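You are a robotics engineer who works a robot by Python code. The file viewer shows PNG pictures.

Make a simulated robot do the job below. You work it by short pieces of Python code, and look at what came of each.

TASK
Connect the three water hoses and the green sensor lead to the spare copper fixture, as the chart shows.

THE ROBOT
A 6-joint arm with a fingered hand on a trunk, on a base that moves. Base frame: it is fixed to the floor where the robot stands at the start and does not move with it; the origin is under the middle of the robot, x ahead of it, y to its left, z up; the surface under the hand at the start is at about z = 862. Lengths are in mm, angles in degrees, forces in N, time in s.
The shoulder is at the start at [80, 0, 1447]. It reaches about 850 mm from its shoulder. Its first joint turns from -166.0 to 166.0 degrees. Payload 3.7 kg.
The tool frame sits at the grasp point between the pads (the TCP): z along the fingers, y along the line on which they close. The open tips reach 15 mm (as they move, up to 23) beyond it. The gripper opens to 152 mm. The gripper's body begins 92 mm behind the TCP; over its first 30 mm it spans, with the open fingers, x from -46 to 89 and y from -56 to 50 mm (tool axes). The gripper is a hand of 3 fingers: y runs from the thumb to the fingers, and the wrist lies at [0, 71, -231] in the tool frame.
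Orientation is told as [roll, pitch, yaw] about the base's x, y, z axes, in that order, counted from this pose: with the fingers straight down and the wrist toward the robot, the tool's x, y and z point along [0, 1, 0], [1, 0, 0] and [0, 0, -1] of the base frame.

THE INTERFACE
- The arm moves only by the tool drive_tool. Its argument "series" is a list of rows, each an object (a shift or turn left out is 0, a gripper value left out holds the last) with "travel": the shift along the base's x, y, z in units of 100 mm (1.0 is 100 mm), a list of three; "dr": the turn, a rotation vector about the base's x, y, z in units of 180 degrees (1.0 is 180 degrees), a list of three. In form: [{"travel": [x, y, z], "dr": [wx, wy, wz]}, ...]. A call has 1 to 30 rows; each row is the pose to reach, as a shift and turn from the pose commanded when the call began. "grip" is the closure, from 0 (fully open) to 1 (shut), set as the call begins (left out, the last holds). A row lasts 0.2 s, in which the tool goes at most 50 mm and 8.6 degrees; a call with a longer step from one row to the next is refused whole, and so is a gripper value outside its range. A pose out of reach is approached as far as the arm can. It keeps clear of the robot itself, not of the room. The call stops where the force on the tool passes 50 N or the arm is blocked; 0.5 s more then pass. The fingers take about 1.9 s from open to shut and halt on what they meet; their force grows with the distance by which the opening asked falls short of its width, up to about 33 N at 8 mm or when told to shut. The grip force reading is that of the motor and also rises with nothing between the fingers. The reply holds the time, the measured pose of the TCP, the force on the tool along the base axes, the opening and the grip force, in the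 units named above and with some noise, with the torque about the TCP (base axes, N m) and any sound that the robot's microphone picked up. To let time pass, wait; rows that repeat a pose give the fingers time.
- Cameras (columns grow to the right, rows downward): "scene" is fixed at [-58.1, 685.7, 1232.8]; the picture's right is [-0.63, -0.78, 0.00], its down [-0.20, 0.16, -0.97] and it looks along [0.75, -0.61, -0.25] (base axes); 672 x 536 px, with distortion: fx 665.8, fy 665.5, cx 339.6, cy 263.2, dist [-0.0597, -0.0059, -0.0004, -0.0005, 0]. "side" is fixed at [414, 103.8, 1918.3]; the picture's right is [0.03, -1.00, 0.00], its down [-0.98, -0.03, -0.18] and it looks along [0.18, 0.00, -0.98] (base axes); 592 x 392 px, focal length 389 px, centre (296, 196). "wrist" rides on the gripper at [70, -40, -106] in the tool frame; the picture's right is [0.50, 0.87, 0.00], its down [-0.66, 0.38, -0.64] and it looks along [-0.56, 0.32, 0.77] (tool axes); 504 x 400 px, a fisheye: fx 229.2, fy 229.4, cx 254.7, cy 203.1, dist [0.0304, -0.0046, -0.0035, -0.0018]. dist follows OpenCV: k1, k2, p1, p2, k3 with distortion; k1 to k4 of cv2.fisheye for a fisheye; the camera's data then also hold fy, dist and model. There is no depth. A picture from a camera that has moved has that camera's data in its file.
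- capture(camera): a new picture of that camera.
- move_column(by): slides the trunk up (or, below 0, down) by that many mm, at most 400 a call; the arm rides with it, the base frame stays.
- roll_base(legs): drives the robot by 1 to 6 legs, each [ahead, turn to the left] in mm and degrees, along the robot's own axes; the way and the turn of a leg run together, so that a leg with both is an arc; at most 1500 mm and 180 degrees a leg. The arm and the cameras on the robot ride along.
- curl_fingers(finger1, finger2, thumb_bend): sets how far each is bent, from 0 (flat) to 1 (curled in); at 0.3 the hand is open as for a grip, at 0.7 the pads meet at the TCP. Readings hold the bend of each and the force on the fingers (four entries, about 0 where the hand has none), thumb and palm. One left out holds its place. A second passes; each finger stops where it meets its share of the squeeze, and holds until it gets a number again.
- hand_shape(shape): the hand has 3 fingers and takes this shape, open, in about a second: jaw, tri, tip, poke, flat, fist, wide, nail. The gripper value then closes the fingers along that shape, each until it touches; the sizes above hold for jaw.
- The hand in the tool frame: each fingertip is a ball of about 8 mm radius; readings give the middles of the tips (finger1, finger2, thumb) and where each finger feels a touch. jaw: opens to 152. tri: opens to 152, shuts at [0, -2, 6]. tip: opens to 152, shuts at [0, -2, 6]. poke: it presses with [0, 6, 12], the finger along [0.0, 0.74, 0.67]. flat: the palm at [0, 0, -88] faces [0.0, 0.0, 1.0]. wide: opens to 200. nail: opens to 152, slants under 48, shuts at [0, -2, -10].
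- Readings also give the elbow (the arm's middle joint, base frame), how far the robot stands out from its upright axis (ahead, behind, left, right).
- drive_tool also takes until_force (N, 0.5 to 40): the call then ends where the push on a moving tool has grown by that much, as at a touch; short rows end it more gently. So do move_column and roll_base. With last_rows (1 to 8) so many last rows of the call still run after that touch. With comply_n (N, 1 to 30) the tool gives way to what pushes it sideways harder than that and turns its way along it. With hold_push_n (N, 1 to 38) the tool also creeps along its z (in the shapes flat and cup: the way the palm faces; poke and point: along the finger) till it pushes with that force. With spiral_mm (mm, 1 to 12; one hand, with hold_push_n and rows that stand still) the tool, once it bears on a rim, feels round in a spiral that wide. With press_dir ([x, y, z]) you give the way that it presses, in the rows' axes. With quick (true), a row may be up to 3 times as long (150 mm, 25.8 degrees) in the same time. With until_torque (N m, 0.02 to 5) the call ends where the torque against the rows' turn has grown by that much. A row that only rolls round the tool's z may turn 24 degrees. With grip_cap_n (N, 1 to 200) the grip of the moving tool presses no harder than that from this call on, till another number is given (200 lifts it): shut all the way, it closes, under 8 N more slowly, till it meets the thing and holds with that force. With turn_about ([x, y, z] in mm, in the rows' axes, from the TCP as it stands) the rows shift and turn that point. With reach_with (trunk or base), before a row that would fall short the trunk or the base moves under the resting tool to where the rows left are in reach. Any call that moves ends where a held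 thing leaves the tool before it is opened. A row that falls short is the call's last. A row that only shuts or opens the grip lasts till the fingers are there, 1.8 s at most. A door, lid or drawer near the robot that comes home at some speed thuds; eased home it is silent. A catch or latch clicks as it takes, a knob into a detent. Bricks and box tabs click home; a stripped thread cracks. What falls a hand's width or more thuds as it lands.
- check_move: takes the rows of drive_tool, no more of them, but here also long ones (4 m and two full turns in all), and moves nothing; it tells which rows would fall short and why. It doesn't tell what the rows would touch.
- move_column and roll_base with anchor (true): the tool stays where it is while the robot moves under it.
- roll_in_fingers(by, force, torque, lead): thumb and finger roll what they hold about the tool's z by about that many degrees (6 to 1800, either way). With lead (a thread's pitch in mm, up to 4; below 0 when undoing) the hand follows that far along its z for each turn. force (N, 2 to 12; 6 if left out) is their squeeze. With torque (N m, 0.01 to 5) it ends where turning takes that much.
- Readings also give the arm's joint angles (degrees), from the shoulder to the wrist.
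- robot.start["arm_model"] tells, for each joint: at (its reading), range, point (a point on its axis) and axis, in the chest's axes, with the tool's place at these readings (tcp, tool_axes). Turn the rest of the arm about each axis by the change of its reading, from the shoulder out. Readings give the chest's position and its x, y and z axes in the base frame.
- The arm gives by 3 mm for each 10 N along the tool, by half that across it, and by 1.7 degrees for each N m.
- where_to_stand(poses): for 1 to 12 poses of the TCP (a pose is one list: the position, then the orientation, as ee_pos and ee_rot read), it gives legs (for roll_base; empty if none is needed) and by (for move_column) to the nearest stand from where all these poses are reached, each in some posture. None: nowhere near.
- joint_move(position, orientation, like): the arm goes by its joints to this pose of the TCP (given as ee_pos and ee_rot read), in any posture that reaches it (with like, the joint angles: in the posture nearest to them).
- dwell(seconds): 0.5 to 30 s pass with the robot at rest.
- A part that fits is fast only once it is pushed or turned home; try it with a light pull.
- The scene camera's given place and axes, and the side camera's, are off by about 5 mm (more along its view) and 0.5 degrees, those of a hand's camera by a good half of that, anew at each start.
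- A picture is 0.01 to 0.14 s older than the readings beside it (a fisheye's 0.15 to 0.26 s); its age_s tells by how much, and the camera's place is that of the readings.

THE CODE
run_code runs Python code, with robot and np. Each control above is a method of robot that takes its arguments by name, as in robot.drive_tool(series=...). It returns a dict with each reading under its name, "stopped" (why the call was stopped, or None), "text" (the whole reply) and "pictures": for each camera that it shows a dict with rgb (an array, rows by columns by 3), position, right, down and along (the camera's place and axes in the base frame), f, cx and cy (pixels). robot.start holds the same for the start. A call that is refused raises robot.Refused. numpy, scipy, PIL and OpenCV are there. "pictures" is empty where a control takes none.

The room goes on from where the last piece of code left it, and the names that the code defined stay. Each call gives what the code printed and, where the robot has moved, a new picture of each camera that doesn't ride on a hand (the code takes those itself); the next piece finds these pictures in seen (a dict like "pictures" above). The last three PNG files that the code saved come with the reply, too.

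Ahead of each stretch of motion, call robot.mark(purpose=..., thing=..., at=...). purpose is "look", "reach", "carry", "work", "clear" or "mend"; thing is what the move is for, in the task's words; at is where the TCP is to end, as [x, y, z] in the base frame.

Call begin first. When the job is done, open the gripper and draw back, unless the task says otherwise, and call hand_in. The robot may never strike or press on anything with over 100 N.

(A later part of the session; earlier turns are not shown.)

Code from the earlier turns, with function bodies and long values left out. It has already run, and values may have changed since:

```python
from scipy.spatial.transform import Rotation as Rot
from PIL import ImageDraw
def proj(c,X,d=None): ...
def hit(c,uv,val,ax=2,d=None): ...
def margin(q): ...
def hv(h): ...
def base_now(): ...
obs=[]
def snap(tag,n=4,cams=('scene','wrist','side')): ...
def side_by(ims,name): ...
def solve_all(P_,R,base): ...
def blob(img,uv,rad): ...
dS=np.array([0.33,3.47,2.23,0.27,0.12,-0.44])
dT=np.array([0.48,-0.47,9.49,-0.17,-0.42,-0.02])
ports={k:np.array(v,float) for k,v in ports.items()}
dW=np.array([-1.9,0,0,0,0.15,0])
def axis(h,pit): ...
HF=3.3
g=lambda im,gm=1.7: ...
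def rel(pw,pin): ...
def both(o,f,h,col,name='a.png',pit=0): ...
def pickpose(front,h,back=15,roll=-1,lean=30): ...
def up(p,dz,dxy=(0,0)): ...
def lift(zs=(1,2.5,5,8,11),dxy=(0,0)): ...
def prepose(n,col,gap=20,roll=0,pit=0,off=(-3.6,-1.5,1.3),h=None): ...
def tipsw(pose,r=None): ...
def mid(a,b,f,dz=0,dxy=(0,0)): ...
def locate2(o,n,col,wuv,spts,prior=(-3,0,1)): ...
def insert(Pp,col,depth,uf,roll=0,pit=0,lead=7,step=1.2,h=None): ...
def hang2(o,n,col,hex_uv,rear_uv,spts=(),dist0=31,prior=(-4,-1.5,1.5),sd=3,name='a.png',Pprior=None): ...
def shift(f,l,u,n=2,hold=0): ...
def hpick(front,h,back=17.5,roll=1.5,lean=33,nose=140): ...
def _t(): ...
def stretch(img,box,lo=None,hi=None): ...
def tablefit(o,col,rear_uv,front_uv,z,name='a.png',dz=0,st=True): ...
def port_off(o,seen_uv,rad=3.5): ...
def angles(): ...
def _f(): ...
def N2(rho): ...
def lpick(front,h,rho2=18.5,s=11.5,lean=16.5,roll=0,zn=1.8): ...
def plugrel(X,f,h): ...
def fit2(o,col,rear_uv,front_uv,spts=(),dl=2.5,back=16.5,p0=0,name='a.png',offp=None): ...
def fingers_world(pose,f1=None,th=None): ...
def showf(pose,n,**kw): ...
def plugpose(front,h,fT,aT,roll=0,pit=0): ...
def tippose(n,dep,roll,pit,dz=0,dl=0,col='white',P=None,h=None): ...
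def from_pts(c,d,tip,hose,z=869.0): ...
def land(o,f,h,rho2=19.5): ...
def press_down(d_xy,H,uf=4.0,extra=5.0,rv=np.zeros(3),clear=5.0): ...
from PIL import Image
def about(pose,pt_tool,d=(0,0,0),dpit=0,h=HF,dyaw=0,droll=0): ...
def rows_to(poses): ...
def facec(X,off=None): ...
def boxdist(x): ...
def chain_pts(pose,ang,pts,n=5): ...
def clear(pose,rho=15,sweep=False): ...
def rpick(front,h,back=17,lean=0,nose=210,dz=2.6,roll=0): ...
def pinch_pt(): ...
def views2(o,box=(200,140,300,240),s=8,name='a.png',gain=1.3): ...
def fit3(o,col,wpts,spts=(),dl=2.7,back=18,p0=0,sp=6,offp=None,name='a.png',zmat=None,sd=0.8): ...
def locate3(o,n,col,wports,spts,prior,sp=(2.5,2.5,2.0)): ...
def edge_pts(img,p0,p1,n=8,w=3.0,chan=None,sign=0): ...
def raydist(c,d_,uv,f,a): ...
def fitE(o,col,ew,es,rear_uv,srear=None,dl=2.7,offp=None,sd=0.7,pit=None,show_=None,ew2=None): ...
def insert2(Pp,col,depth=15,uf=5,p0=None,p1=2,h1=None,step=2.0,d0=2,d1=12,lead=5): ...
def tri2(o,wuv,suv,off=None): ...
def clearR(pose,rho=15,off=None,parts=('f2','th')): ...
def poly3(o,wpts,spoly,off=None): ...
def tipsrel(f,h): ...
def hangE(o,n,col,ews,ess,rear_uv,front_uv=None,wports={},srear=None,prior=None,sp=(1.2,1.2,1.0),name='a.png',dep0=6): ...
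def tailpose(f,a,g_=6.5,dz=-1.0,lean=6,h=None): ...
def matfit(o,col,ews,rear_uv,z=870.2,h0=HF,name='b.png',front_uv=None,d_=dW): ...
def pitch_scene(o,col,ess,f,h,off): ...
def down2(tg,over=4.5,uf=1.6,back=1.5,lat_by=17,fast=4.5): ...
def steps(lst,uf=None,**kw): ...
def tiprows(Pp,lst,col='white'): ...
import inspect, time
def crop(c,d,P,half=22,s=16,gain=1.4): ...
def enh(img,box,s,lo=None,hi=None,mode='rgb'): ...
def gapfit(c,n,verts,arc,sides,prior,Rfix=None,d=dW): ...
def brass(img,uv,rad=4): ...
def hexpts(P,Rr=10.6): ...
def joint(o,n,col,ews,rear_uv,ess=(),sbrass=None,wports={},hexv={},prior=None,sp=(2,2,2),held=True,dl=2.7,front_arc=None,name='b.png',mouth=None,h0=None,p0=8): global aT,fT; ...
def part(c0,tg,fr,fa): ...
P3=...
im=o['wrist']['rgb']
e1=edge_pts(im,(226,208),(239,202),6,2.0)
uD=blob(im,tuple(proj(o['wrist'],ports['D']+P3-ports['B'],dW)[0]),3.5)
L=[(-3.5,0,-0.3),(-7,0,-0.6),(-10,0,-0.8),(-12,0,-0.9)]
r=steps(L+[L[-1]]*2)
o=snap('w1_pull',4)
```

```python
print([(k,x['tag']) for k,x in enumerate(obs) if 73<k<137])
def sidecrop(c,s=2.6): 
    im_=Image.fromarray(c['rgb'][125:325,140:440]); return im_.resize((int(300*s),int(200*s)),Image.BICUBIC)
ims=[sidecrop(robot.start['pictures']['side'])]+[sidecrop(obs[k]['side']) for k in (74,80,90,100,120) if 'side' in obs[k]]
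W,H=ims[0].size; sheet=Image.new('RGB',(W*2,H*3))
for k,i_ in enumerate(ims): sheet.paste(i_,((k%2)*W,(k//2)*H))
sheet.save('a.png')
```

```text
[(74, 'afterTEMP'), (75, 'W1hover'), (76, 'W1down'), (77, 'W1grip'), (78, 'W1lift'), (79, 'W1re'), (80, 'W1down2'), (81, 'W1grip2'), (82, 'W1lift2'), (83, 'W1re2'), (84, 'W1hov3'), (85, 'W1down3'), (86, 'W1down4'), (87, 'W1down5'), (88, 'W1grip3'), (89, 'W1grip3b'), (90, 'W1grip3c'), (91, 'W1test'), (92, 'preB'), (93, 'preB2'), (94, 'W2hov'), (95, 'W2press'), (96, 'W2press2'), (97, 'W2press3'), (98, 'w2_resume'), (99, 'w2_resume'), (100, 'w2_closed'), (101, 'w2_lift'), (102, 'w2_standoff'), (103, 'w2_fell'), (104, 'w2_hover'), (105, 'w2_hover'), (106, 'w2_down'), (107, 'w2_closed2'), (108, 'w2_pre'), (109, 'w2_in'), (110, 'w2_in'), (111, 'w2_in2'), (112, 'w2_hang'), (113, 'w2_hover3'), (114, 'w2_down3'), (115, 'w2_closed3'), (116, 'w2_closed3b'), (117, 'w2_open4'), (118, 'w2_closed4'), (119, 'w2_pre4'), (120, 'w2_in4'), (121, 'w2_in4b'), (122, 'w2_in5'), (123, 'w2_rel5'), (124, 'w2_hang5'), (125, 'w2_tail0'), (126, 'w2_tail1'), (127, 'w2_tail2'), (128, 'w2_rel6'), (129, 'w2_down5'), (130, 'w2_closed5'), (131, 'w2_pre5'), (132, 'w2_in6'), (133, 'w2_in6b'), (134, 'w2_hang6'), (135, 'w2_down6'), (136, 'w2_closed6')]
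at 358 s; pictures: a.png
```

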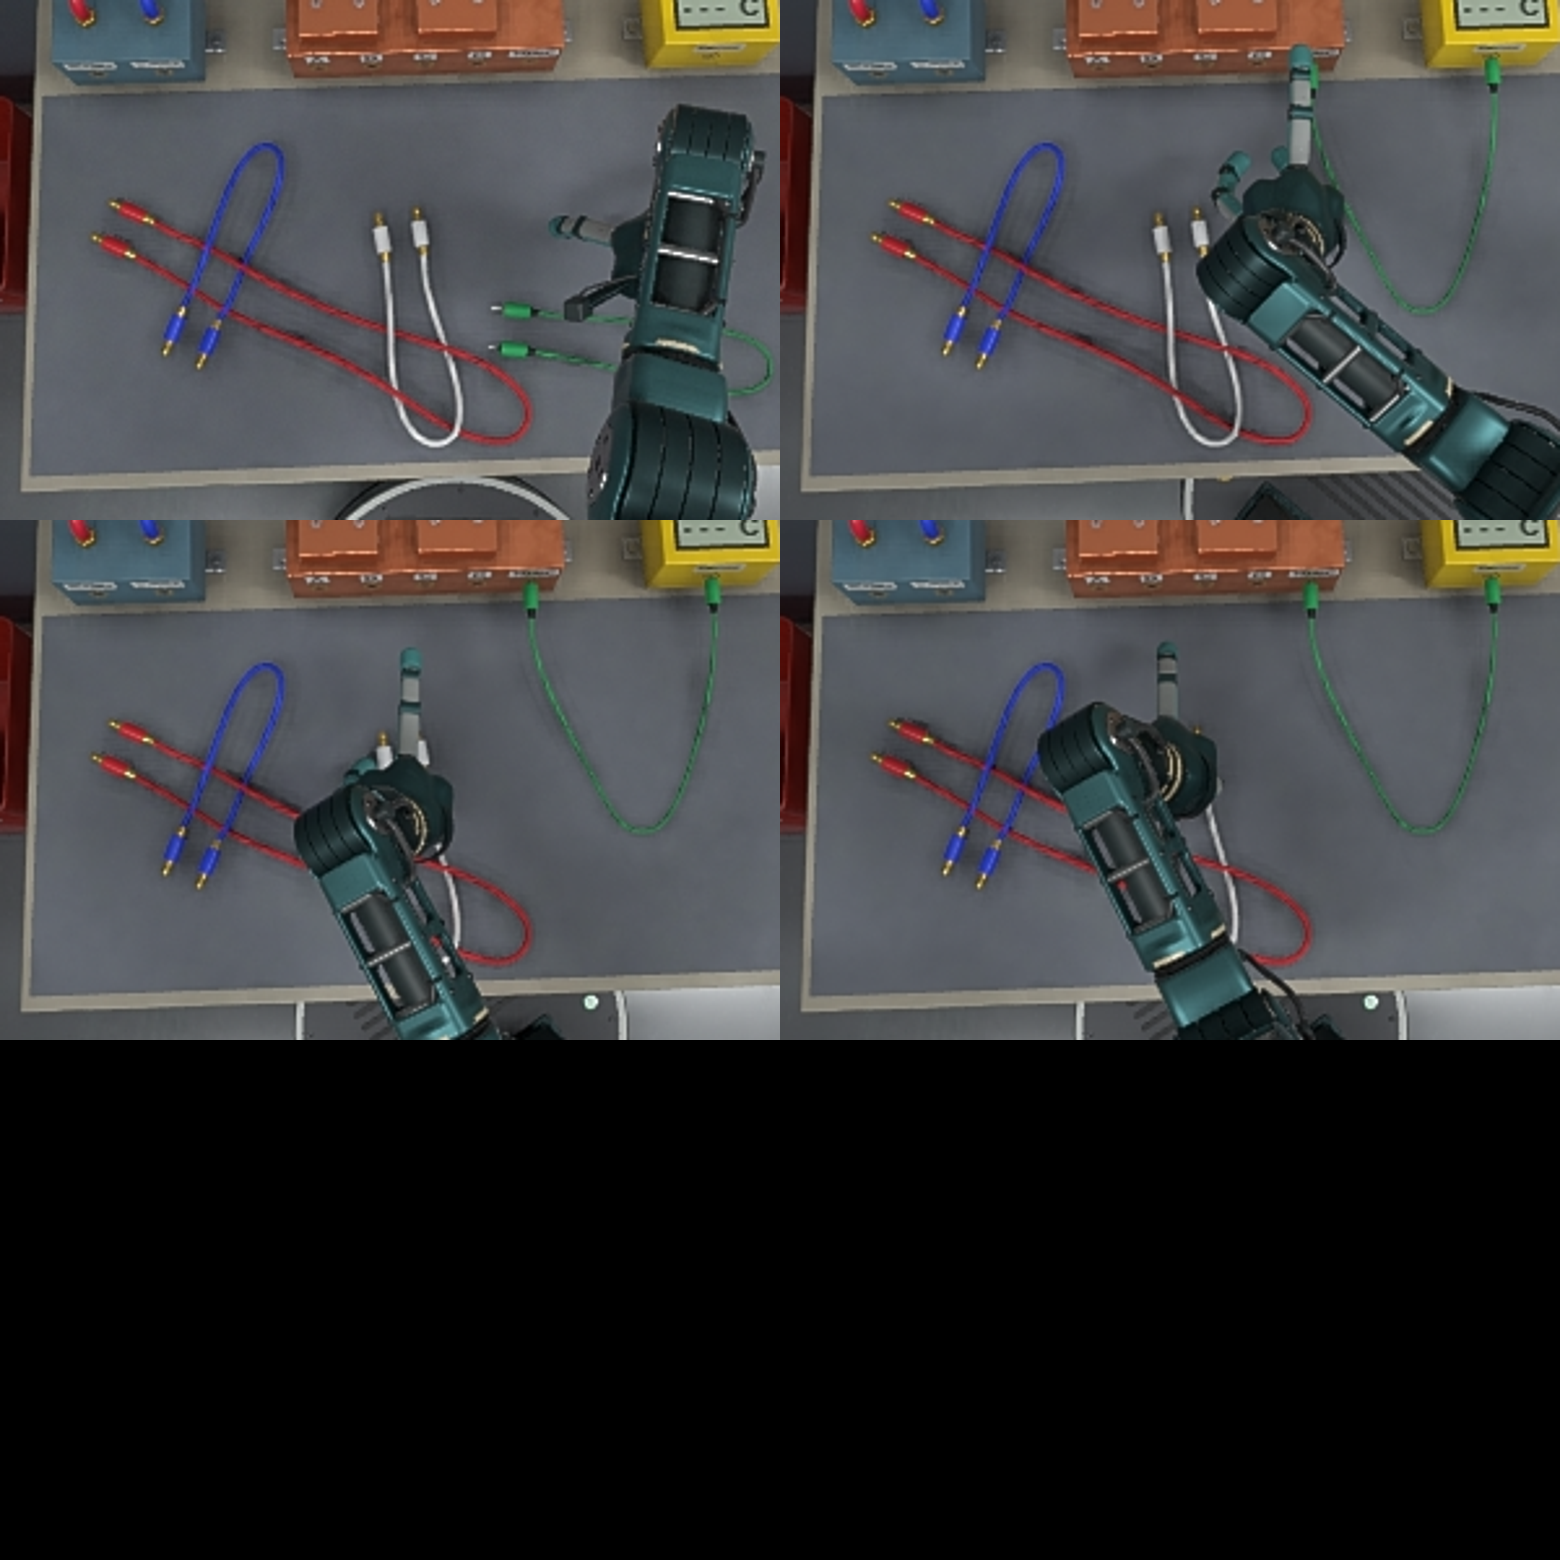

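```python
am=robot.start['arm_model']; print(am if len(str(am))<2500 else str(am)[:2500]); print(base_now())
```

```text
{'at': [13.86, 48.97, 0.0, 27.35, -9.79, -115.17, -14.91], 'range': [[-164.0, 164.0], [-66.0, 124.0], [0.0, 0.0], [2.0, 147.0], [-164.0, 164.0], [-115.0, 55.0], [-172.0, 172.0]], 'point': [[79.9, 0.1, 98.3], [79.9, 0.1, 0.1], [154.9, -18.4, -67.1], [352.3, -67.1, -197.5], [423.2, -84.6, -251.4], [591.1, -126.0, -293.5], [546.1, -126.0, -347.1]], 'axis': [[0.0, 0.0, -1.0], [-0.2395, -0.9709, 0.0], [0.0, 0.0, 0.0], [-0.2395, -0.9709, 0.0], [0.9434, -0.2327, -0.2364], [-0.197, -0.9664, 0.1653], [-0.6428, 0.0, -0.7661]], 'slides': [False, False, False, False, False, False, False], 'tcp': [520.4, -126.0, -524.0], 'tool_axes': [[-0.0001, 1.0, 0.0001], [1.0, 0.0001, 0.0], [0.0, 0.0001, -1.0]]}
(215.8, 0.2, np.float64(34.381340228618726), 1477.1)
at 358 s; pictures: none, as the robot has not moved
```

```python
def scan(front,base,hs,nose=210,lean=3):
    out=[]
    for h in hs:
        p=rpick(np.array([*front,870.2]),h,back=20,lean=lean,nose=nose); s=solve_all(p[0],p[1],base)
        if not s: out.append('  far'); continue
        q=s[0]; out.append('%5d'%margin(q).min()+'('+str(int(margin(q).argmin()))+')')
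    return ' '.join(out)
hs=list(range(-240,181,20))
print(' '*14,' '.join('%8d'%h for h in hs))
for base in (base_now(),(215,120,35,1477),(215,200,60,1477),(150,300,0,1477)):
    print(np.round(base))
    for nm,fr in (('B1',(445,337)),('R1',(585,415)),('mid',(600,300)),('A',(700,194)),('SUP',(695,354)),('RET',(690,422)),('D',(710,30))):
        print('%-4s'%nm,' '*9,scan(fr,base,hs))
```

```text
-240     -220     -200     -180     -160     -140     -120     -100      -80      -60      -40      -20        0       20       40       60       80      100      120      140      160      180
[ 216.    0.   34. 1477.]
B1                 0(5)    30(5)    44(4)    32(4)    21(4)    12(4)     4(4)     0(4)    -5(4)    -7(4)    -8(4)    -6(4)     0(4)     8(4)    21(4)    35(4)    46(2)    18(5)     0(5)    30(5)    44(4)    32(4)
R1                15(5)    43(5)    42(2)   far   far   far   far   far   far   far   far   far   far    29(4)    39(4)    51(4)    35(5)     3(5)    15(5)    43(5)    42(2)   far
mid               31(5)    47(4)    37(4)    28(4)    23(4)   far   far   far   far   far     6(4)     8(4)    16(4)    27(4)    40(4)    44(5)    15(5)     2(5)    31(5)    47(4)    37(4)    28(4)
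A                 51(4)    42(4)   far   far   far   far   far   far   far   far    16(4)    20(4)    29(4)    42(4)    46(5)    17(5)     0(5)    30(5)    51(4)    42(4)   far   far
SUP               39(5)   far   far   far   far   far   far   far   far   far   far   far   far    32(2)    48(2)    46(5)    15(5)     5(5)    39(5)   far   far   far
RET              far   far   far   far   far   far   far   far   far   far   far   far   far   far   far    33(2)    29(5)    -4(5)   far   far   far   far
D                 39(4)    32(4)   far   far   far   far   far   far   far    12(4)    18(4)    29(4)    42(4)    44(5)    14(5)     3(5)    32(5)    49(4)    39(4)    32(4)   far   far
[ 215  120   35 1477]
B1                32(5)    39(2)    30(4)    18(4)     7(4)     0(4)    -7(4)   -13(4)   -16(4)   -16(4)   -14(4)    -8(4)     0(4)    12(4)    28(4)    35(2)    31(5)    -2(5)    32(5)    39(2)    30(4)    18(4)
R1                30(5)    46(4)    36(4)    26(4)    19(4)   far   far   far   far     4(4)     2(4)     6(4)    14(4)    25(4)    39(4)    45(5)    16(5)     1(5)    30(5)    46(4)    36(4)    26(4)
mid               46(4)    34(4)    23(4)    14(4)     7(4)     1(4)    -2(4)    -5(4)    -6(4)    -5(4)     0(4)     8(4)    20(4)    34(4)    48(2)    21(5)    -2(5)    27(5)    46(4)    34(4)    23(4)    14(4)
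A                 41(4)    32(4)   far   far   far   far   far   far   far     9(4)    15(4)    25(4)    38(4)    51(5)    23(5)    -6(5)    24(5)    49(5)    41(4)    32(4)   far   far
SUP               49(5)    46(4)   far   far   far   far   far   far   far   far   far    20(4)    28(4)    40(4)    52(5)    25(5)    -8(5)    24(5)    49(5)    46(4)   far   far
RET               42(5)    40(2)   far   far   far   far   far   far   far   far   far   far    30(4)    38(4)    50(4)    37(5)     5(5)    12(5)    42(5)    40(2)   far   far
D                far   far   far   far   far   far   far   far   far    20(4)    29(4)    41(4)    50(5)    22(5)    -4(5)    26(5)    51(5)    44(4)   far   far   far   far
[ 215  200   60 1477]
B1                37(4)    24(4)    12(4)     3(4)    -4(4)   -11(4)   -15(4)   -17(4)   -17(4)   -13(4)    -7(4)     2(4)    15(4)    32(4)    31(2)    18(5)    16(5)    34(2)    37(4)    24(4)    12(4)     3(4)
R1                47(4)    35(4)    25(4)    16(4)     9(4)     4(4)     0(4)    -2(4)    -4(4)    -3(4)     0(4)     9(4)    20(4)    34(4)    49(4)    23(5)    -5(5)    25(5)    47(4)    35(4)    25(4)    16(4)
mid               35(4)    24(4)    15(4)     7(4)     2(4)    -2(4)    -5(4)    -6(4)    -5(4)     0(4)     7(4)    19(4)    33(4)    48(4)    25(5)    -7(5)    24(5)    47(4)    35(4)    24(4)    15(4)     7(4)
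A                 37(2)   far   far   far   far   far   far   far   far    18(4)    25(4)    36(4)    49(4)    34(5)     2(5)    15(5)    42(5)    48(4)    37(2)   far   far   far
SUP               48(4)    39(2)   far   far   far   far   far   far   far   far    17(4)    24(4)    35(4)    48(4)    34(5)     3(5)    14(5)    41(5)    48(4)    39(2)   far   far
RET               53(4)    40(2)   far   far   far   far   far   far   far   far   far    23(4)    32(4)    44(4)    46(5)    17(5)     0(5)    31(5)    53(4)    40(2)   far   far
D                far   far   far   far   far   far   far   far   far   far    38(2)    51(2)    39(5)     6(5)    13(5)    41(2)   far   far   far   far   far   far
[ 150  300    0 1477]
B1                31(4)    19(4)     8(4)     0(4)    -7(4)   -13(4)   -16(4)   -17(4)   -15(4)   -10(4)    -2(4)     9(4)    24(4)    33(2)    32(2)    -6(5)    30(5)    37(2)    31(4)    19(4)     8(4)     0(4)
R1                44(4)    33(4)    23(4)    15(4)    10(4)     7(4)     4(4)     0(4)    -1(4)     0(4)     4(4)    13(4)    25(4)    39(4)    44(5)    13(5)     4(5)    33(5)    44(4)    33(4)    23(4)    15(4)
mid               34(4)    24(4)    16(4)    10(4)     6(4)     3(4)     0(4)    -2(4)    -1(4)     3(4)    11(4)    23(4)    37(4)    46(5)    17(5)     0(5)    30(5)    45(4)    34(4)    24(4)    16(4)    10(4)
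A                far   far   far   far   far   far   far   far   far   far    31(4)    41(4)    53(4)    30(5)    -2(5)    20(5)    48(5)    36(2)   far   far   far   far
SUP               43(2)   far   far   far   far   far   far   far   far   far    24(4)    29(4)    40(4)    53(4)    29(5)    -4(5)    21(5)    48(5)    43(2)   far   far   far
RET               46(2)   far   far   far   far   far   far   far   far   far   far    27(4)    36(4)    48(4)    41(5)    10(5)     8(5)    38(5)    46(2)   far   far   far
D                far   far   far   far   far   far   far   far   far   far   far    31(2)    41(2)     5(5)    21(5)   far   far   far   far   far   far   far
at 358 s; pictures: none, as the robot has not moved
```

```python
from scipy.interpolate import splprep, splev
cS0=robot.start['pictures']['side']
def pan(pts): return [(140+(x+.5)/2.6-.5,125+(y+.5)/2.6-.5) for x,y in pts]
tr0={'red':pan([(110,201),(153,222),(205,248),(260,277),(320,307),(387,334),(447,350),(490,364),(520,388),(529,412),(522,434),(500,441),(465,432),(430,413),(390,390),(330,359),(270,331),(215,302),(170,275),(135,256),(92,236)]),
'blue':pan([(165,355),(183,308),(197,272),(210,232),(224,192),(240,162),(255,148),(268,145),(279,155),(281,178),(272,205),(255,240),(238,277),(218,322),(199,368)]),
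'white':pan([(378,212),(386,262),(390,300),(389,345),(391,385),(400,418),(417,438),(437,444),(454,436),(460,412),(456,380),(444,340),(431,300),(424,257),(417,208)])}
def resamp(W,ds=18,s=6):
    tck,u=splprep(W[:,:2].T,s=s,k=3); X=np.array(splev(np.linspace(0,1,2000),tck)).T; S=np.r_[0,np.cumsum(np.linalg.norm(np.diff(X,axis=0),axis=1))]
    n=int(round((S[-1]-103)/ds)); st=np.r_[0,np.linspace(51.5,S[-1]-51.5,n+1),S[-1]]
    return np.c_[np.interp(st,S,X[:,0]),np.interp(st,S,X[:,1])],S[-1]
rest={}
for k,v in tr0.items():
    W=np.array([hit(cS0,p,866.0,d=dT) for p in v]); rest[k],Lk=resamp(W); print(k,round(Lk),len(rest[k]),rest[k][[0,1,-2,-1]].round(0).tolist())
def drawside(c,curves,name='a.png',s=4.5,box=(140,130,420,325)):
    im_=Image.fromarray(c['rgb'][box[1]:box[3],box[0]:box[2]]).resize((int((box[2]-box[0])*s),int((box[3]-box[1])*s)),Image.BICUBIC); dr=ImageDraw.Draw(im_)
    for X,cl in curves:
        X=np.c_[X,np.full(len(X),866.)] if X.shape[1]==2 else X
        uv=(proj(c,X,dT)-[box[0]-.5,box[1]-.5])*s; dr.line([tuple(p) for p in uv],fill=cl,width=1)
        for p in uv: dr.ellipse([p[0]-2,p[1]-2,p[0]+2,p[1]+2],fill=cl)
    if name: im_.save(name)
    return im_
drawside(cS0,[(rest[k],'yellow') for k in rest]);
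```

```text
red 1010 53 [[587.0, 409.0], [566.0, 363.0], [530.0, 378.0], [550.0, 425.0]]
blue 501 25 [[430.0, 341.0], [479.0, 325.0], [467.0, 289.0], [418.0, 306.0]]
white 516 26 [[583.0, 130.0], [532.0, 120.0], [537.0, 81.0], [588.0, 89.0]]
at 358 s; pictures: a.png
```

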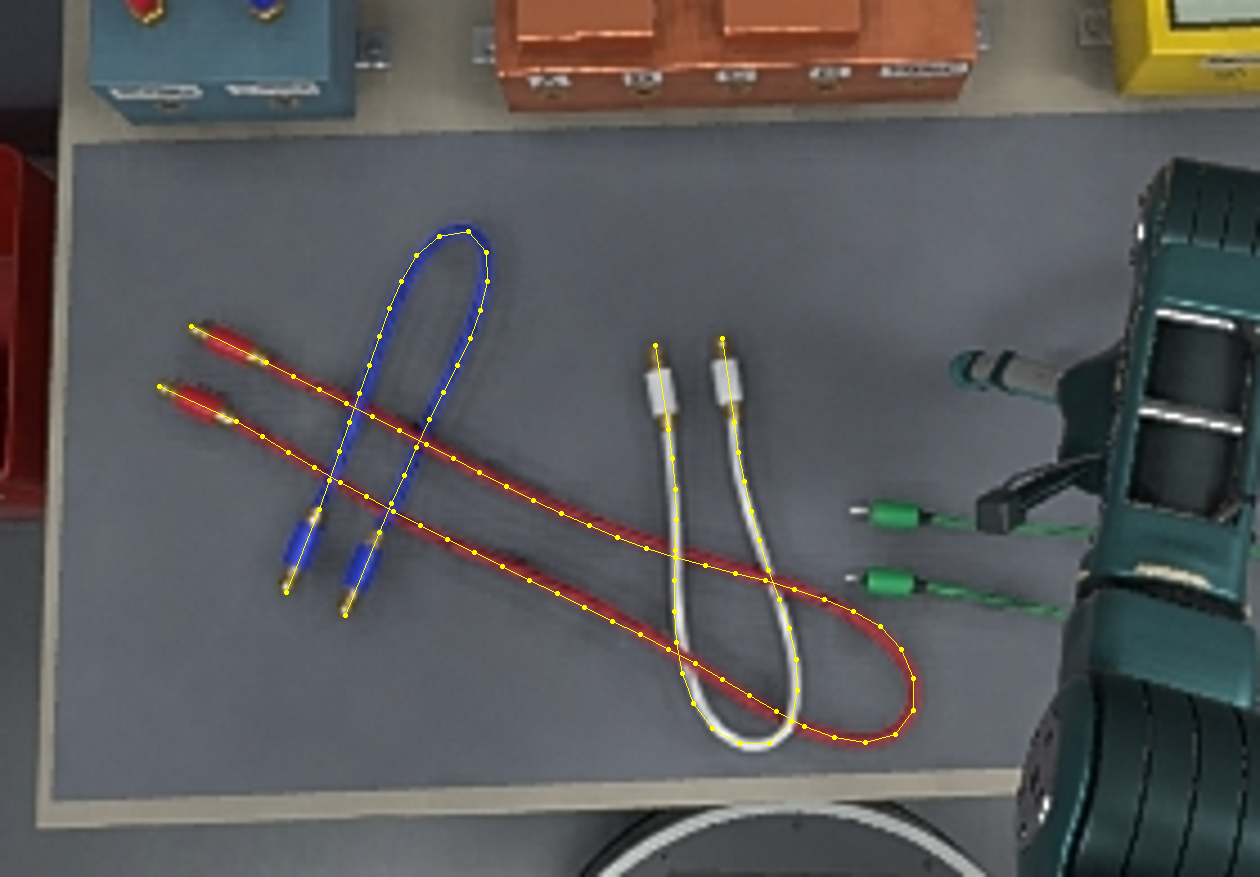

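```python
import copy, scipy.linalg as sla
def skew(v):
    S=np.zeros(v.shape[:-1]+(3,3)); S[...,0,1]=-v[...,2];S[...,0,2]=v[...,1];S[...,1,0]=v[...,2];S[...,1,2]=-v[...,0];S[...,2,0]=-v[...,1];S[...,2,1]=v[...,0]; return S
ZM=860.8  # mat in map coordinates
def frames(X):
    t=np.diff(X,axis=0); t/=np.linalg.norm(t,axis=1)[:,None]; y=np.cross([0,0,1.],t); y/=np.linalg.norm(y,axis=1)[:,None]; return np.stack([t,y,np.cross(t,y)],2)
class Rods:
    def __init__(s,rest,init,EI=2500,GJ=2000,w=0.4e-3,Wp=0.2,mu=0.8,mh=0.5):
        s.EI,s.GJ,s.w,s.Wp,s.mu,s.mh=EI,GJ,w,Wp,mu,mh; s.names=list(rest); s.x0=[];R=[];l=[];hid=[];Q=[];s.sl=[];k=0
        for i,n in enumerate(s.names):
            X0=np.c_[rest[n],np.zeros(len(rest[n]))]; F0=frames(X0); N=len(F0); l+=list(np.linalg.norm(np.diff(X0,axis=0),axis=1)); hid+=[i]*N
            Q+=list(np.einsum('nji,njk->nik',F0[:-1],F0[1:])); R+=list(frames(init[n])); s.x0.append(init[n][0].copy()); s.sl.append(slice(k,k+N)); k+=N
        s.x0=np.array(s.x0);s.R=np.array(R);s.l=np.array(l);s.hid=np.array(hid);s.Q=np.array(Q);s.N=k;s.H=len(s.names);s.nd=3*(k+s.H)
        s.ja=np.array([j for j in range(k-1) if hid[j]==hid[j+1]]); pl=s.l>40; s.lv=(np.where(pl,0,s.l)[s.ja]+np.where(pl,0,s.l)[s.ja+1])/2
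        pts=[];caps=[]
        for j in range(k):
            if pl[j]:
                f=(lambda u:u) if (j==0 or hid[j-1]!=hid[j]) else (lambda u,L=s.l[j]:L-u)
                pts+=[(j,f(3),3.2,Wp*.2),(j,f(16.5),7.5,Wp*.4),(j,f(41),7.5,Wp*.4),(j,f(51),3.5,0)]; caps+=[(j,f(3),f(16),3.3),(j,f(21),f(36.5),7.5),(j,f(41),f(50),4.3)]
            else: pts.append((j,s.l[j]/2,3.3,w*s.l[j])); caps.append((j,0,s.l[j],3.3))
        s.pj=np.array([p[0] for p in pts]);s.ps,s.pr,s.pw=np.array([p[1:] for p in pts]).T
        s.cj=np.array([c[0] for c in caps]);s.c0,s.c1,s.cr=np.array([c[1:] for c in caps]).T
        s.vp=np.zeros(len(pts)); s.Np=s.pw.copy(); s.cs={}; s.cl={}; s.last=np.zeros(s.nd); s.pins=[]
    def starts(s):
        d=s.R[:,:,0]*s.l[:,None]; A=np.zeros((s.N,3))
        for i,sl in enumerate(s.sl): A[sl]=s.x0[i]+np.cumsum(d[sl],0)-d[sl]
        return A,d
    def nodes(s,n):
        A,d=s.starts(); sl=s.sl[s.names.index(n)]; return np.vstack([A[sl],A[sl][-1]+d[sl][-1]])
    def seg(s,n,e): sl=s.sl[s.names.index(n)]; return sl.start if e==0 else sl.stop-1
    def plug(s,n,e):
        A,d=s.starts(); j=s.seg(n,e); t=s.R[j,:,0]*(-1 if e==0 else 1); tip=A[j] if e==0 else A[j]+d[j]
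        return tip-16*t,np.degrees(np.arctan2(t[1],t[0])),np.degrees(np.arcsin(t[2]))
    def J(s,j,v,d):
        M=len(j); m=(np.arange(s.N)[None]<j[:,None])&(s.hid[None]==s.hid[j][:,None]); Jx=np.zeros((M,3,s.N+s.H,3))
        Jx[:,:,:s.N]=-(m[:,None,:,None]*skew(d).transpose(1,0,2)[None]); Jx[np.arange(M),:,j]=-skew(v); Jx[np.arange(M),:,s.N+s.hid[j]]=np.eye(3); return Jx.reshape(M,3,-1)
    def step(s):
        A,d=s.starts(); T=s.R[:,:,0]; H=np.zeros((s.nd,s.nd)); g=np.zeros(s.nd); H4=H.reshape(s.N+s.H,3,s.N+s.H,3); g2=g.reshape(-1,3); a=s.ja
        E=np.einsum('nij,njk,nlk->nil',s.R[a+1],s.Q.transpose(0,2,1),s.R[a]); ph=Rot.from_matrix(E).as_rotvec(); t=T[a]+T[a+1]; t/=np.linalg.norm(t,axis=1)[:,None]
        K=(s.EI*np.eye(3)+(s.GJ-s.EI)*t[:,:,None]*t[:,None,:])/s.lv[:,None,None]; m=np.einsum('nij,nj->ni',K,ph); s.mom=m
        g2[a]+=m; g2[a+1]-=m; H4[a,:,a,:]+=K;H4[a+1,:,a+1,:]+=K;H4[a,:,a+1,:]-=K;H4[a+1,:,a,:]-=K
        ii=np.arange(s.N); H4[ii,:,ii,:]+=np.eye(3)*4.0
        v=T[s.pj]*s.ps[:,None]; P=A[s.pj]+v; Jp_=s.J(s.pj,v-np.outer(s.pr*(s.pr>5),[0,0,1.]),d); g-=s.pw@Jp_[:,2]
        wf=s.mu*s.Np/np.maximum(s.vp,0.015); Wd=np.c_[wf,wf,0*wf]+6e-4; Jf=Jp_.reshape(-1,s.nd); H+=Jf.T@(Wd.reshape(-1,1)*Jf)
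        rows=[Jp_[:,2]]; gaps=[P[:,2]-s.pr-ZM]; nP=len(P)
        fx=(P-ports['B'])@hv(HF); wl=(fx>-12)&(s.pr>3.25)
        rows.append(-np.einsum('i,nij->nj',hv(HF),Jp_[wl])); gaps.append(-fx[wl]-0.2); nW=wl.sum()
        p0=A[s.cj]+T[s.cj]*s.c0[:,None]; p1=A[s.cj]+T[s.cj]*s.c1[:,None]; mc=(p0+p1)/2; D=np.linalg.norm(mc[:,None]-mc[None],axis=2)
        I,Jn=np.nonzero((D<34)&((s.cj[None]-s.cj[:,None]>3)|(s.hid[s.cj][None]>s.hid[s.cj][:,None]))); keys=[]
        if len(I):
            u=p1[I]-p0[I];w_=p1[Jn]-p0[Jn];r=p0[I]-p0[Jn]; aa=(u*u).sum(1);bb=(u*w_).sum(1);ee=(w_*w_).sum(1);cc=(u*r).sum(1);ff=(w_*r).sum(1)
            s1=np.clip((bb*ff-cc*ee)/(aa*ee-bb*bb+1e-6),0,1); t1=np.clip((bb*s1+ff)/ee,0,1); s1=np.clip((bb*t1-cc)/aa,0,1)
            q0=p0[I]+u*s1[:,None];q1=p0[Jn]+w_*t1[:,None]; dv=q0-q1; ds=np.linalg.norm(dv,axis=1); gp=ds-s.cr[I]-s.cr[Jn]; k=gp<3
            I,Jn,q0,q1,n_,gp=I[k],Jn[k],q0[k],q1[k],dv[k]/ds[k,None],gp[k]; keys=list(zip(I,Jn))
        if keys:
            Jc=s.J(s.cj[I],q0-A[s.cj[I]],d)-s.J(s.cj[Jn],q1-A[s.cj[Jn]],d); Jn_=np.einsum('ni,nij->nj',n_,Jc); Jt=Jc-n_[:,:,None]*Jn_[:,None]
            vs=np.linalg.norm(Jt@s.last,axis=1); wc=s.mh*np.array([s.cs.get(k,0) for k in keys])/np.maximum(vs,0.03); Jf=Jt.reshape(-1,s.nd); H+=Jf.T@(np.repeat(wc,3)[:,None]*Jf)
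            rows.append(Jn_); gaps.append(gp)
        for (n,e),c in s.cl.items():
            j=s.seg(n,e); sg=-1 if e==0 else 1; t=sg*T[j]; off=(16+c['back']) if e==0 else s.l[j]-16-c['back']; Jq=s.J(np.array([j]),(T[j]*off)[None],d)[0]
            er=c['p']-(A[j]+T[j]*off); H+=5*Jq.T@Jq; g+=5*Jq.T@er; tt=axis(c['h'],c.get('pit',0)); lat=hv(c['h']+90); er_=np.cross(t,tt)
            Kc=c['ky']*np.diag([0,0,1.])+c['kp']*np.outer(lat,lat); H4[j,:,j,:]+=Kc+c['kr']*np.outer(t,t); g2[j]+=Kc@er_; c['F']=5*er; c['Jq']=Jq; c['M']=Kc@er_
        for (j,p) in s.pins:
            Jq=s.J(np.array([j]),(d[j]/2)[None],d)[0]; H+=2*Jq.T@Jq; g+=2*Jq.T@(p-A[j]-d[j]/2)
        C=np.vstack(rows); gp=np.concatenate(gaps); kc=1.0; act=gp<0.05
        for it in range(5):
            Ca=C[act]; dq=sla.solve(H+kc*Ca.T@Ca,g-kc*Ca.T@gp[act],assume_a='pos',check_finite=False); na=(gp+C@dq)<0
            if (na==act).all(): break
            if it<4: act=na|(act&(it>1))
        Nn=np.maximum(-kc*(gp+C@dq),0)*act; mv=Jp_@dq; mx=np.linalg.norm(mv,axis=1).max(); sc_=min(1,2.5/mx); dq*=sc_
        s.Np=0.5*s.Np+0.5*Nn[:nP]; s.vp=0.3*s.vp+0.7*np.linalg.norm(mv[:,:2],axis=1)*sc_; s.cs={k:0.5*s.cs.get(k,0)+0.5*f for k,f in zip(keys,Nn[nP+nW:])}; s.last=dq
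        for c in s.cl.values(): c['F']=c['F']-5*c['Jq']@dq/sc_
        q=dq.reshape(-1,3); s.R=Rot.from_rotvec(q[:s.N]).as_matrix()@s.R; s.x0+=q[s.N:]; return mx
    def relax(s,n=60):
        for _ in range(n): mx=s.step()
        return mx
    def hold(s,n,e,back=18,ky=250,kp=0.0,kr=2000):
        f,h,p=s.plug(n,e); s.cl[(n,e)]={'p':f-axis(h,p)*back,'h':h,'back':back,'ky':ky,'kp':kp,'kr':kr}; return s.cl[(n,e)]
    def move(s,n,e,way,v=1.5,w=1.0,log=None):
        c=s.cl[(n,e)]
        for p,h in way:
            p=np.array(p,float); p0,h0=c['p'].copy(),c['h']; k=int(max(np.linalg.norm(p-p0)/v,abs(h-h0)/w))+1; Mx=0;Fx=0
            for i in range(1,k+1):
                c['p']=p0+(p-p0)*i/k; c['h']=h0+(h-h0)*i/k; s.step(); Mx=max(Mx,abs(c['M'][2])); Fx=max(Fx,np.linalg.norm(c['F'][:2]))
            s.relax(8)
            if log is not None:
                j=s.seg(n,e); ji=list(s.ja).index(j if e==0 else j-1); tw=s.mom[ji]@s.R[j,:,0]
                print('  at',p.round(0),'h %d: Myaw %.0f (max %.0f) twist %.0f F %.2f (max %.2f) pitch %.0f'%(h,c['M'][2],Mx,tw,np.linalg.norm(c['F'][:2]),Fx,s.plug(n,e)[2])); log.append({m:s.nodes(m) for m in s.names})
    def seat(s,n,e,port,log=None):
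        c=s.cl[(n,e)]; c.update(kp=3000,ky=3000,pit=0); h=HF+360*round((c['h']-HF)/360); s.move(n,e,[(ports[port]-hv(HF)*(c['back']+1),h)],log=log); c.pop('Jq'); 
# start state with the weave
def cross_idx(X,Y):
    D=np.linalg.norm(X[:,None,:2]-Y[None,:,:2],axis=2); out=[]
    for i,j in zip(*np.nonzero(D<13.5)):
        if D[i,j]==D[max(i-1,0):i+2,max(j-1,0):j+2].min(): out.append((i,j))
    return out
init={k:np.c_[v,np.full(len(v),ZM+3.3)] for k,v in rest.items()}
for k in init: init[k][[0,1,-2,-1],2]=ZM+7.5
for k in ('blue','white'): print(k,cross_idx(init['red'],init[k]))
```

```text
blue [(np.int64(4), np.int64(5)), (np.int64(7), np.int64(20)), (np.int64(45), np.int64(22)), (np.int64(47), np.int64(2))]
white [(np.int64(16), np.int64(5)), (np.int64(19), np.int64(19)), (np.int64(30), np.int64(14)), (np.int64(35), np.int64(8))]
at 358 s; pictures: none, as the robot has not moved
```

```python
def bump(X,i,h=8.5): 
    for k,f in ((-2,.3),(-1,.9),(0,1),(1,.9),(2,.3)):
        if 1<i+k<len(X)-2: X[i+k,2]=max(X[i+k,2],ZM+3.3+h*f)
init={k:np.c_[v,np.full(len(v),ZM+3.3)] for k,v in rest.items()}
for k in init: init[k][[0,1,-2,-1],2]=ZM+7.5
for k,i in (('blue',5),('red',7),('blue',22),('blue',2),('white',5),('red',19),('white',14),('red',35)): bump(init[k],i)
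init['blue'][[0,1,-2,-1],2]+=3
def replay(**kw):
    S=Rods(rest,init,**kw); S.relax(50)
    c=S.hold('white',0); S.move('white',0,[(c['p']+[0,0,15],c['h']),((690,140,895),4)]); del S.cl[('white',0)]; S.relax(40)
    c=S.hold('white',1); S.move('white',1,[(c['p']+[0,0,15],c['h']),((690,82,895),3)]); S.seat('white',1,'C')
    c=S.hold('white',0); S.move('white',0,[(c['p']+[0,0,15],c['h']),((690,137,895),3)]); S.seat('white',0,'B'); S.relax(30); return S
t0=time.time(); S0=replay(); print(time.time()-t0)
COL={'red':'yellow','blue':'cyan','white':'lime'}
def drawscene(c,curves,name='b.png',s=3.6,box=(130,290,490,490)):
    im_=Image.fromarray(c['rgb'][box[1]:box[3],box[0]:box[2]]).resize((int((box[2]-box[0])*s),int((box[3]-box[1])*s)),Image.BICUBIC); dr=ImageDraw.Draw(im_)
    for X,cl in curves:
        uv=(proj(c,X,dS)-[box[0]-.5,box[1]-.5])*s; dr.line([tuple(p) for p in uv],fill=cl,width=2)
    if name: im_.save(name)
    return im_
cv=[(S0.nodes(k),COL[k]) for k in S0.names]
drawside(o['side'],cv); drawscene(o['scene'],cv);
```

```text
8.682689189910889
at 358 s; pictures: a.png, b.png
```

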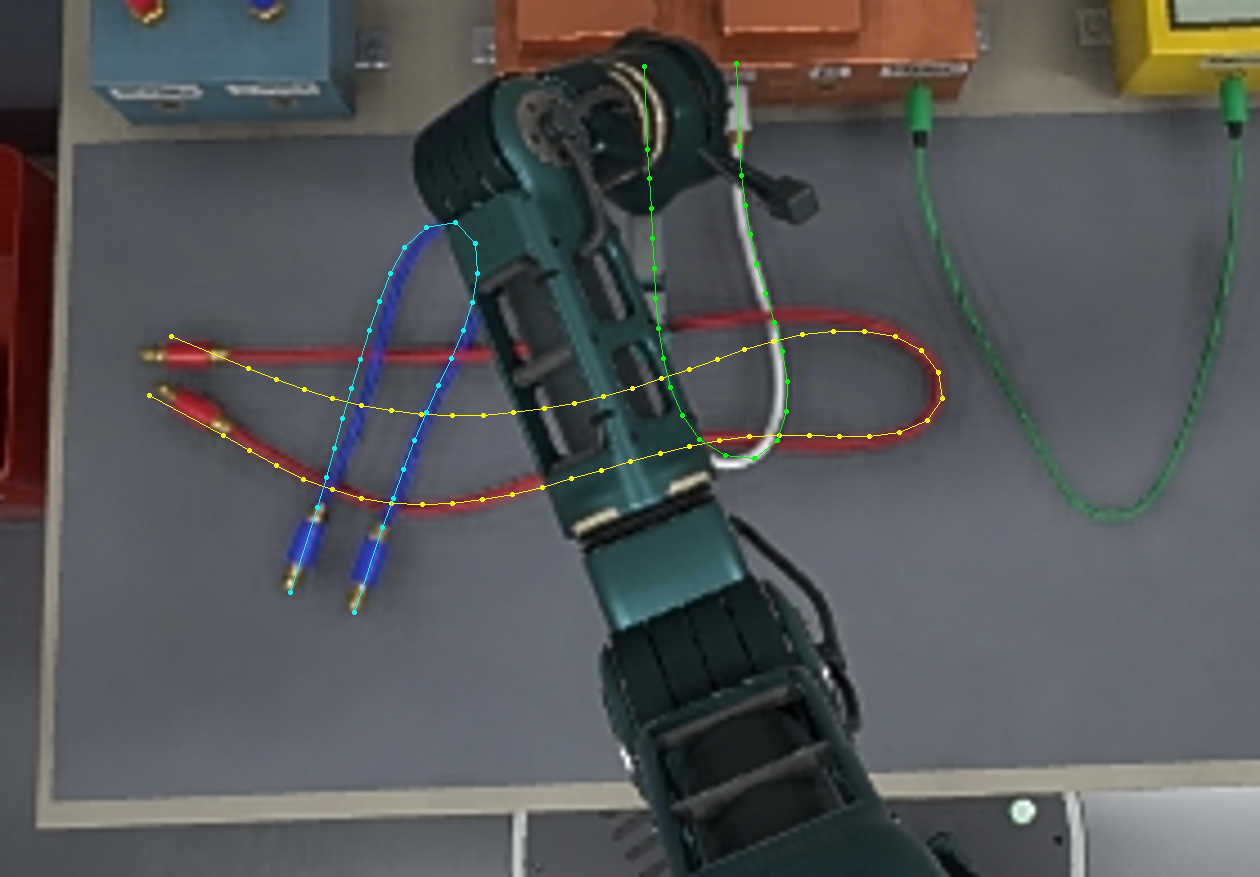

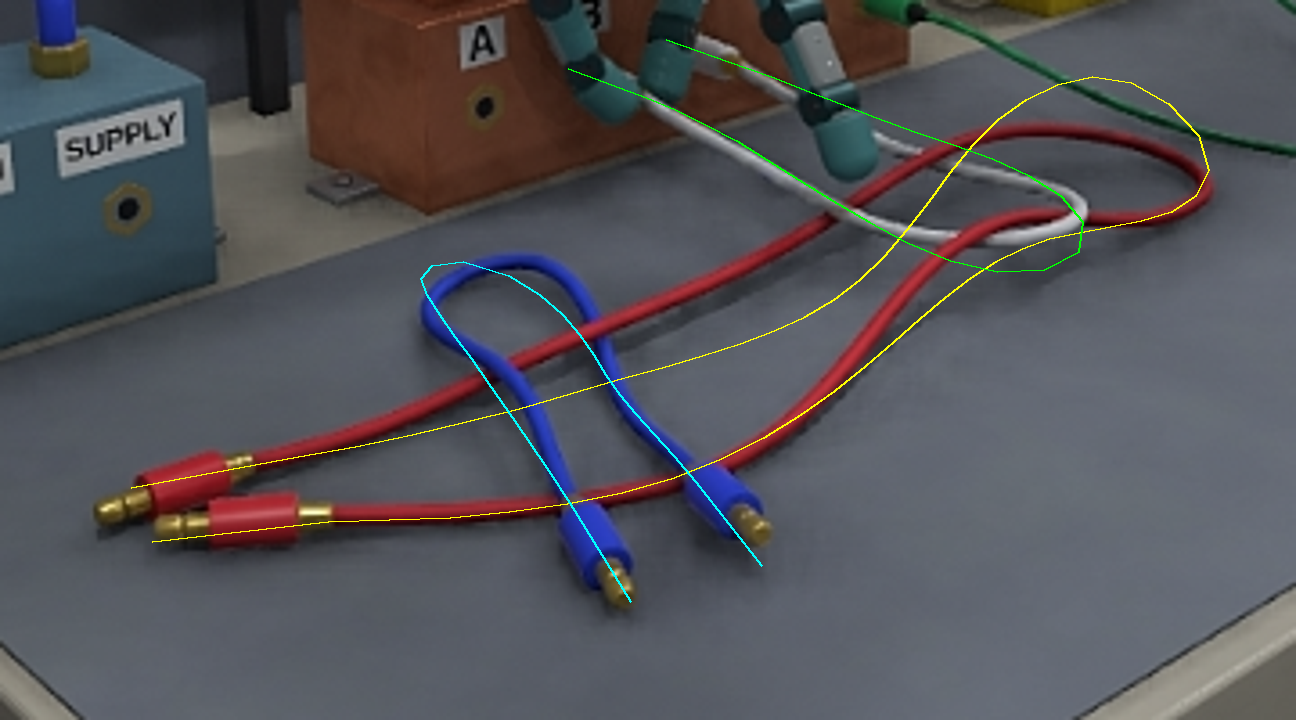

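```python
def big(pts): return [(140+x/4.5-.5,130+y/4.5-.5) for x,y in pts]
redpx=np.array(big([(140,355),(228,355),(380,355),(520,352),(680,325),(780,315),(870,322),(920,345),(940,390),(920,430),(850,446),(720,440),(540,482),(470,505),(410,510),(330,488),(230,428),(157,387)]))
redsc=np.array([(130+x/3.6-.5,290+y/3.6-.5) for x,y in [(95,512),(250,462),(400,415),(520,362),(700,285),(850,200),(960,140),(1050,130),(1150,148),(1210,190),(1130,218),(1020,220),(930,265),(850,360),(740,455),(560,503),(330,512),(155,525)]])
def dens(U): return np.concatenate([np.linspace(U[i],U[i+1],12) for i in range(len(U)-1)])
def score(S):
    X=S.nodes('red'); a=dens(proj(o['side'],X,dT)); b=dens(proj(o['scene'],X,dS))
    return np.sqrt(np.mean([np.linalg.norm(a-p,axis=1).min()**2 for p in redpx]))*2.7, np.sqrt(np.mean([np.linalg.norm(b-p,axis=1).min()**2 for p in redsc]))*1.3
res_={}
for kw in (dict(EI=6000,GJ=4000),dict(EI=6000,GJ=4000,Wp=.08,mh=.25),dict(EI=2500,GJ=800,Wp=.08,mh=.25),dict(EI=15000,GJ=8000,Wp=.15,mh=.3),dict(EI=4000,GJ=1000,Wp=.2,mu=.4,mh=.3),dict(EI=1200,GJ=1000,Wp=.05,mu=.5,mh=.3)):
    S=replay(**kw); res_[str(kw)]=S; print(kw,np.round(score(S),1),'R1',[np.round(x) for x in S.plug('red',0)],'zmax',S.nodes('red')[:,2].max().round()-ZM)
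```

```text
{'EI': 6000, 'GJ': 4000} [7.9 8. ] R1 [array([563., 430., 868.]), np.float64(92.0), np.float64(-2.0)] zmax 42.200000000000045
{'EI': 6000, 'GJ': 4000, 'Wp': 0.08, 'mh': 0.25} [12.5  9.3] R1 [array([574., 433., 868.]), np.float64(95.0), np.float64(-1.0)] zmax 42.200000000000045
{'EI': 2500, 'GJ': 800, 'Wp': 0.08, 'mh': 0.25} [13.7 10.4] R1 [array([569., 416., 868.]), np.float64(84.0), np.float64(-1.0)] zmax 45.200000000000045
{'EI': 15000, 'GJ': 8000, 'Wp': 0.15, 'mh': 0.3} [19.1 13.3] R1 [array([577., 432., 868.]), np.float64(95.0), np.float64(-2.0)] zmax 49.200000000000045
{'EI': 4000, 'GJ': 1000, 'Wp': 0.2, 'mu': 0.4, 'mh': 0.3} [9.3 8.6] R1 [array([565., 428., 868.]), np.float64(92.0), np.float64(-2.0)] zmax 44.200000000000045
{'EI': 1200, 'GJ': 1000, 'Wp': 0.05, 'mu': 0.5, 'mh': 0.3} [14.4 11.6] R1 [array([566., 415., 868.]), np.float64(80.0), np.float64(-0.0)] zmax 39.200000000000045
at 358 s; pictures: none, as the robot has not moved
```

```python
SA=res_[str(dict(EI=6000,GJ=4000))]; SB=res_[str(dict(EI=4000,GJ=1000,Wp=.2,mu=.4,mh=.3))]
RGB={'red':(220,30,30),'blue':(40,60,230),'white':(235,235,235)}
def topview(fr,sc=0.62):
    W,H=int(680*sc),int(450*sc); im_=Image.new('RGB',(W,H),(95,98,105)); dr=ImageDraw.Draw(im_); P=lambda p:((510-p[1])*sc,(760-p[0])*sc)
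    for x in range(400,800,100): dr.line([P((x,510)),P((x,-170))],fill=(110,113,120)); dr.text(P((x,508)),str(x))
    for y in range(-100,501,100): dr.line([P((760,y)),P((310,y))],fill=(110,113,120)); dr.text(P((330,y)),str(y))
    dr.line([P((342,495)),P((370,-170))],fill=(30,30,30)); dr.line([P((342,495)),P((700,490))],fill=(30,30,30))
    for k,p in ports.items(): dr.line([P(p+[0,12,0]),P(p-[0,12,0])],fill='orange',width=3)
    sg=[]
    for n,X in fr.items():
        for i in range(len(X)-1):
            for f in range(3): a=X[i]+(X[i+1]-X[i])*f/3;b=X[i]+(X[i+1]-X[i])*(f+1)/3; sg.append(((a[2]+b[2])/2,a,b,n,(i in(0,len(X)-2)) and f==1))
    for z,a,b,n,pl in sorted(sg,key=lambda t:t[0]):
        k=np.clip((z-ZM-3)/70,0,1); c=tuple(int(v*(1-k)+k*w_) for v,w_ in zip(RGB[n],(255,255,0))); dr.line([P(a),P(b)],fill=c,width=9 if pl else 4)
    return im_
def sheet(frs,name='a.png',nc=3):
    ims=[topview(f) for f in frs]; W,H=ims[0].size; sh=Image.new('RGB',((W+4)*nc,(H+4)*int(np.ceil(len(ims)/nc))))
    for k,i_ in enumerate(ims): sh.paste(i_,((k%nc)*(W+4),(k//nc)*(H+4)))
    sh.save(name)
def fr(S): return {m:S.nodes(m) for m in S.names}
def plugs(S): print('   ',' '.join('%s%d (%.0f,%.0f,%.0f) h%.0f'%(n[0],e+1,*S.plug(n,e)[0],S.plug(n,e)[1]) for n in ('blue','red') for e in (0,1)))
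S=copy.deepcopy(SA); log=[fr(S)]; plugs(S)
c=S.hold('blue',0); print(c['p'],c['h']); z=892
S.move('blue',0,[((462,335,z),160),((490,380,z),138),((545,410,z),112),((605,400,z),85),((645,350,z),60),((660,290,z),40),((665,230,z),22),((675,192,z),8)],log=log); plugs(S)
sheet(log)
```

```text
b1 (448,334,868) h168 b2 (440,291,871) h169 r1 (563,430,868) h92 r2 (525,421,868) h75
[465.6 330.5 869.3] 167.83449730619748
  at [462. 335. 892.] h 160: Myaw -9 (max 11) twist -1 F 0.29 (max 0.77) pitch 5
  at [490. 380. 892.] h 138: Myaw -16 (max 18) twist -1 F 0.06 (max 0.25) pitch 5
  at [545. 410. 892.] h 112: Myaw -21 (max 24) twist 0 F 0.09 (max 0.24) pitch 4
  at [605. 400. 892.] h 85: Myaw -25 (max 28) twist 1 F 0.10 (max 0.34) pitch 3
  at [645. 350. 892.] h 60: Myaw -25 (max 30) twist 1 F 0.21 (max 0.43) pitch 2
  at [660. 290. 892.] h 40: Myaw -33 (max 33) twist -8 F 0.14 (max 0.77) pitch 9
  at [665. 230. 892.] h 22: Myaw -34 (max 35) twist -9 F 0.32 (max 1.33) pitch 15
  at [675. 192. 892.] h 8: Myaw -29 (max 36) twist -7 F 0.06 (max 1.28) pitch 14
    b1 (692,196,896) h15 b2 (544,311,868) h78 r1 (564,432,868) h93 r2 (518,429,868) h91
at 358 s; pictures: a.png
```

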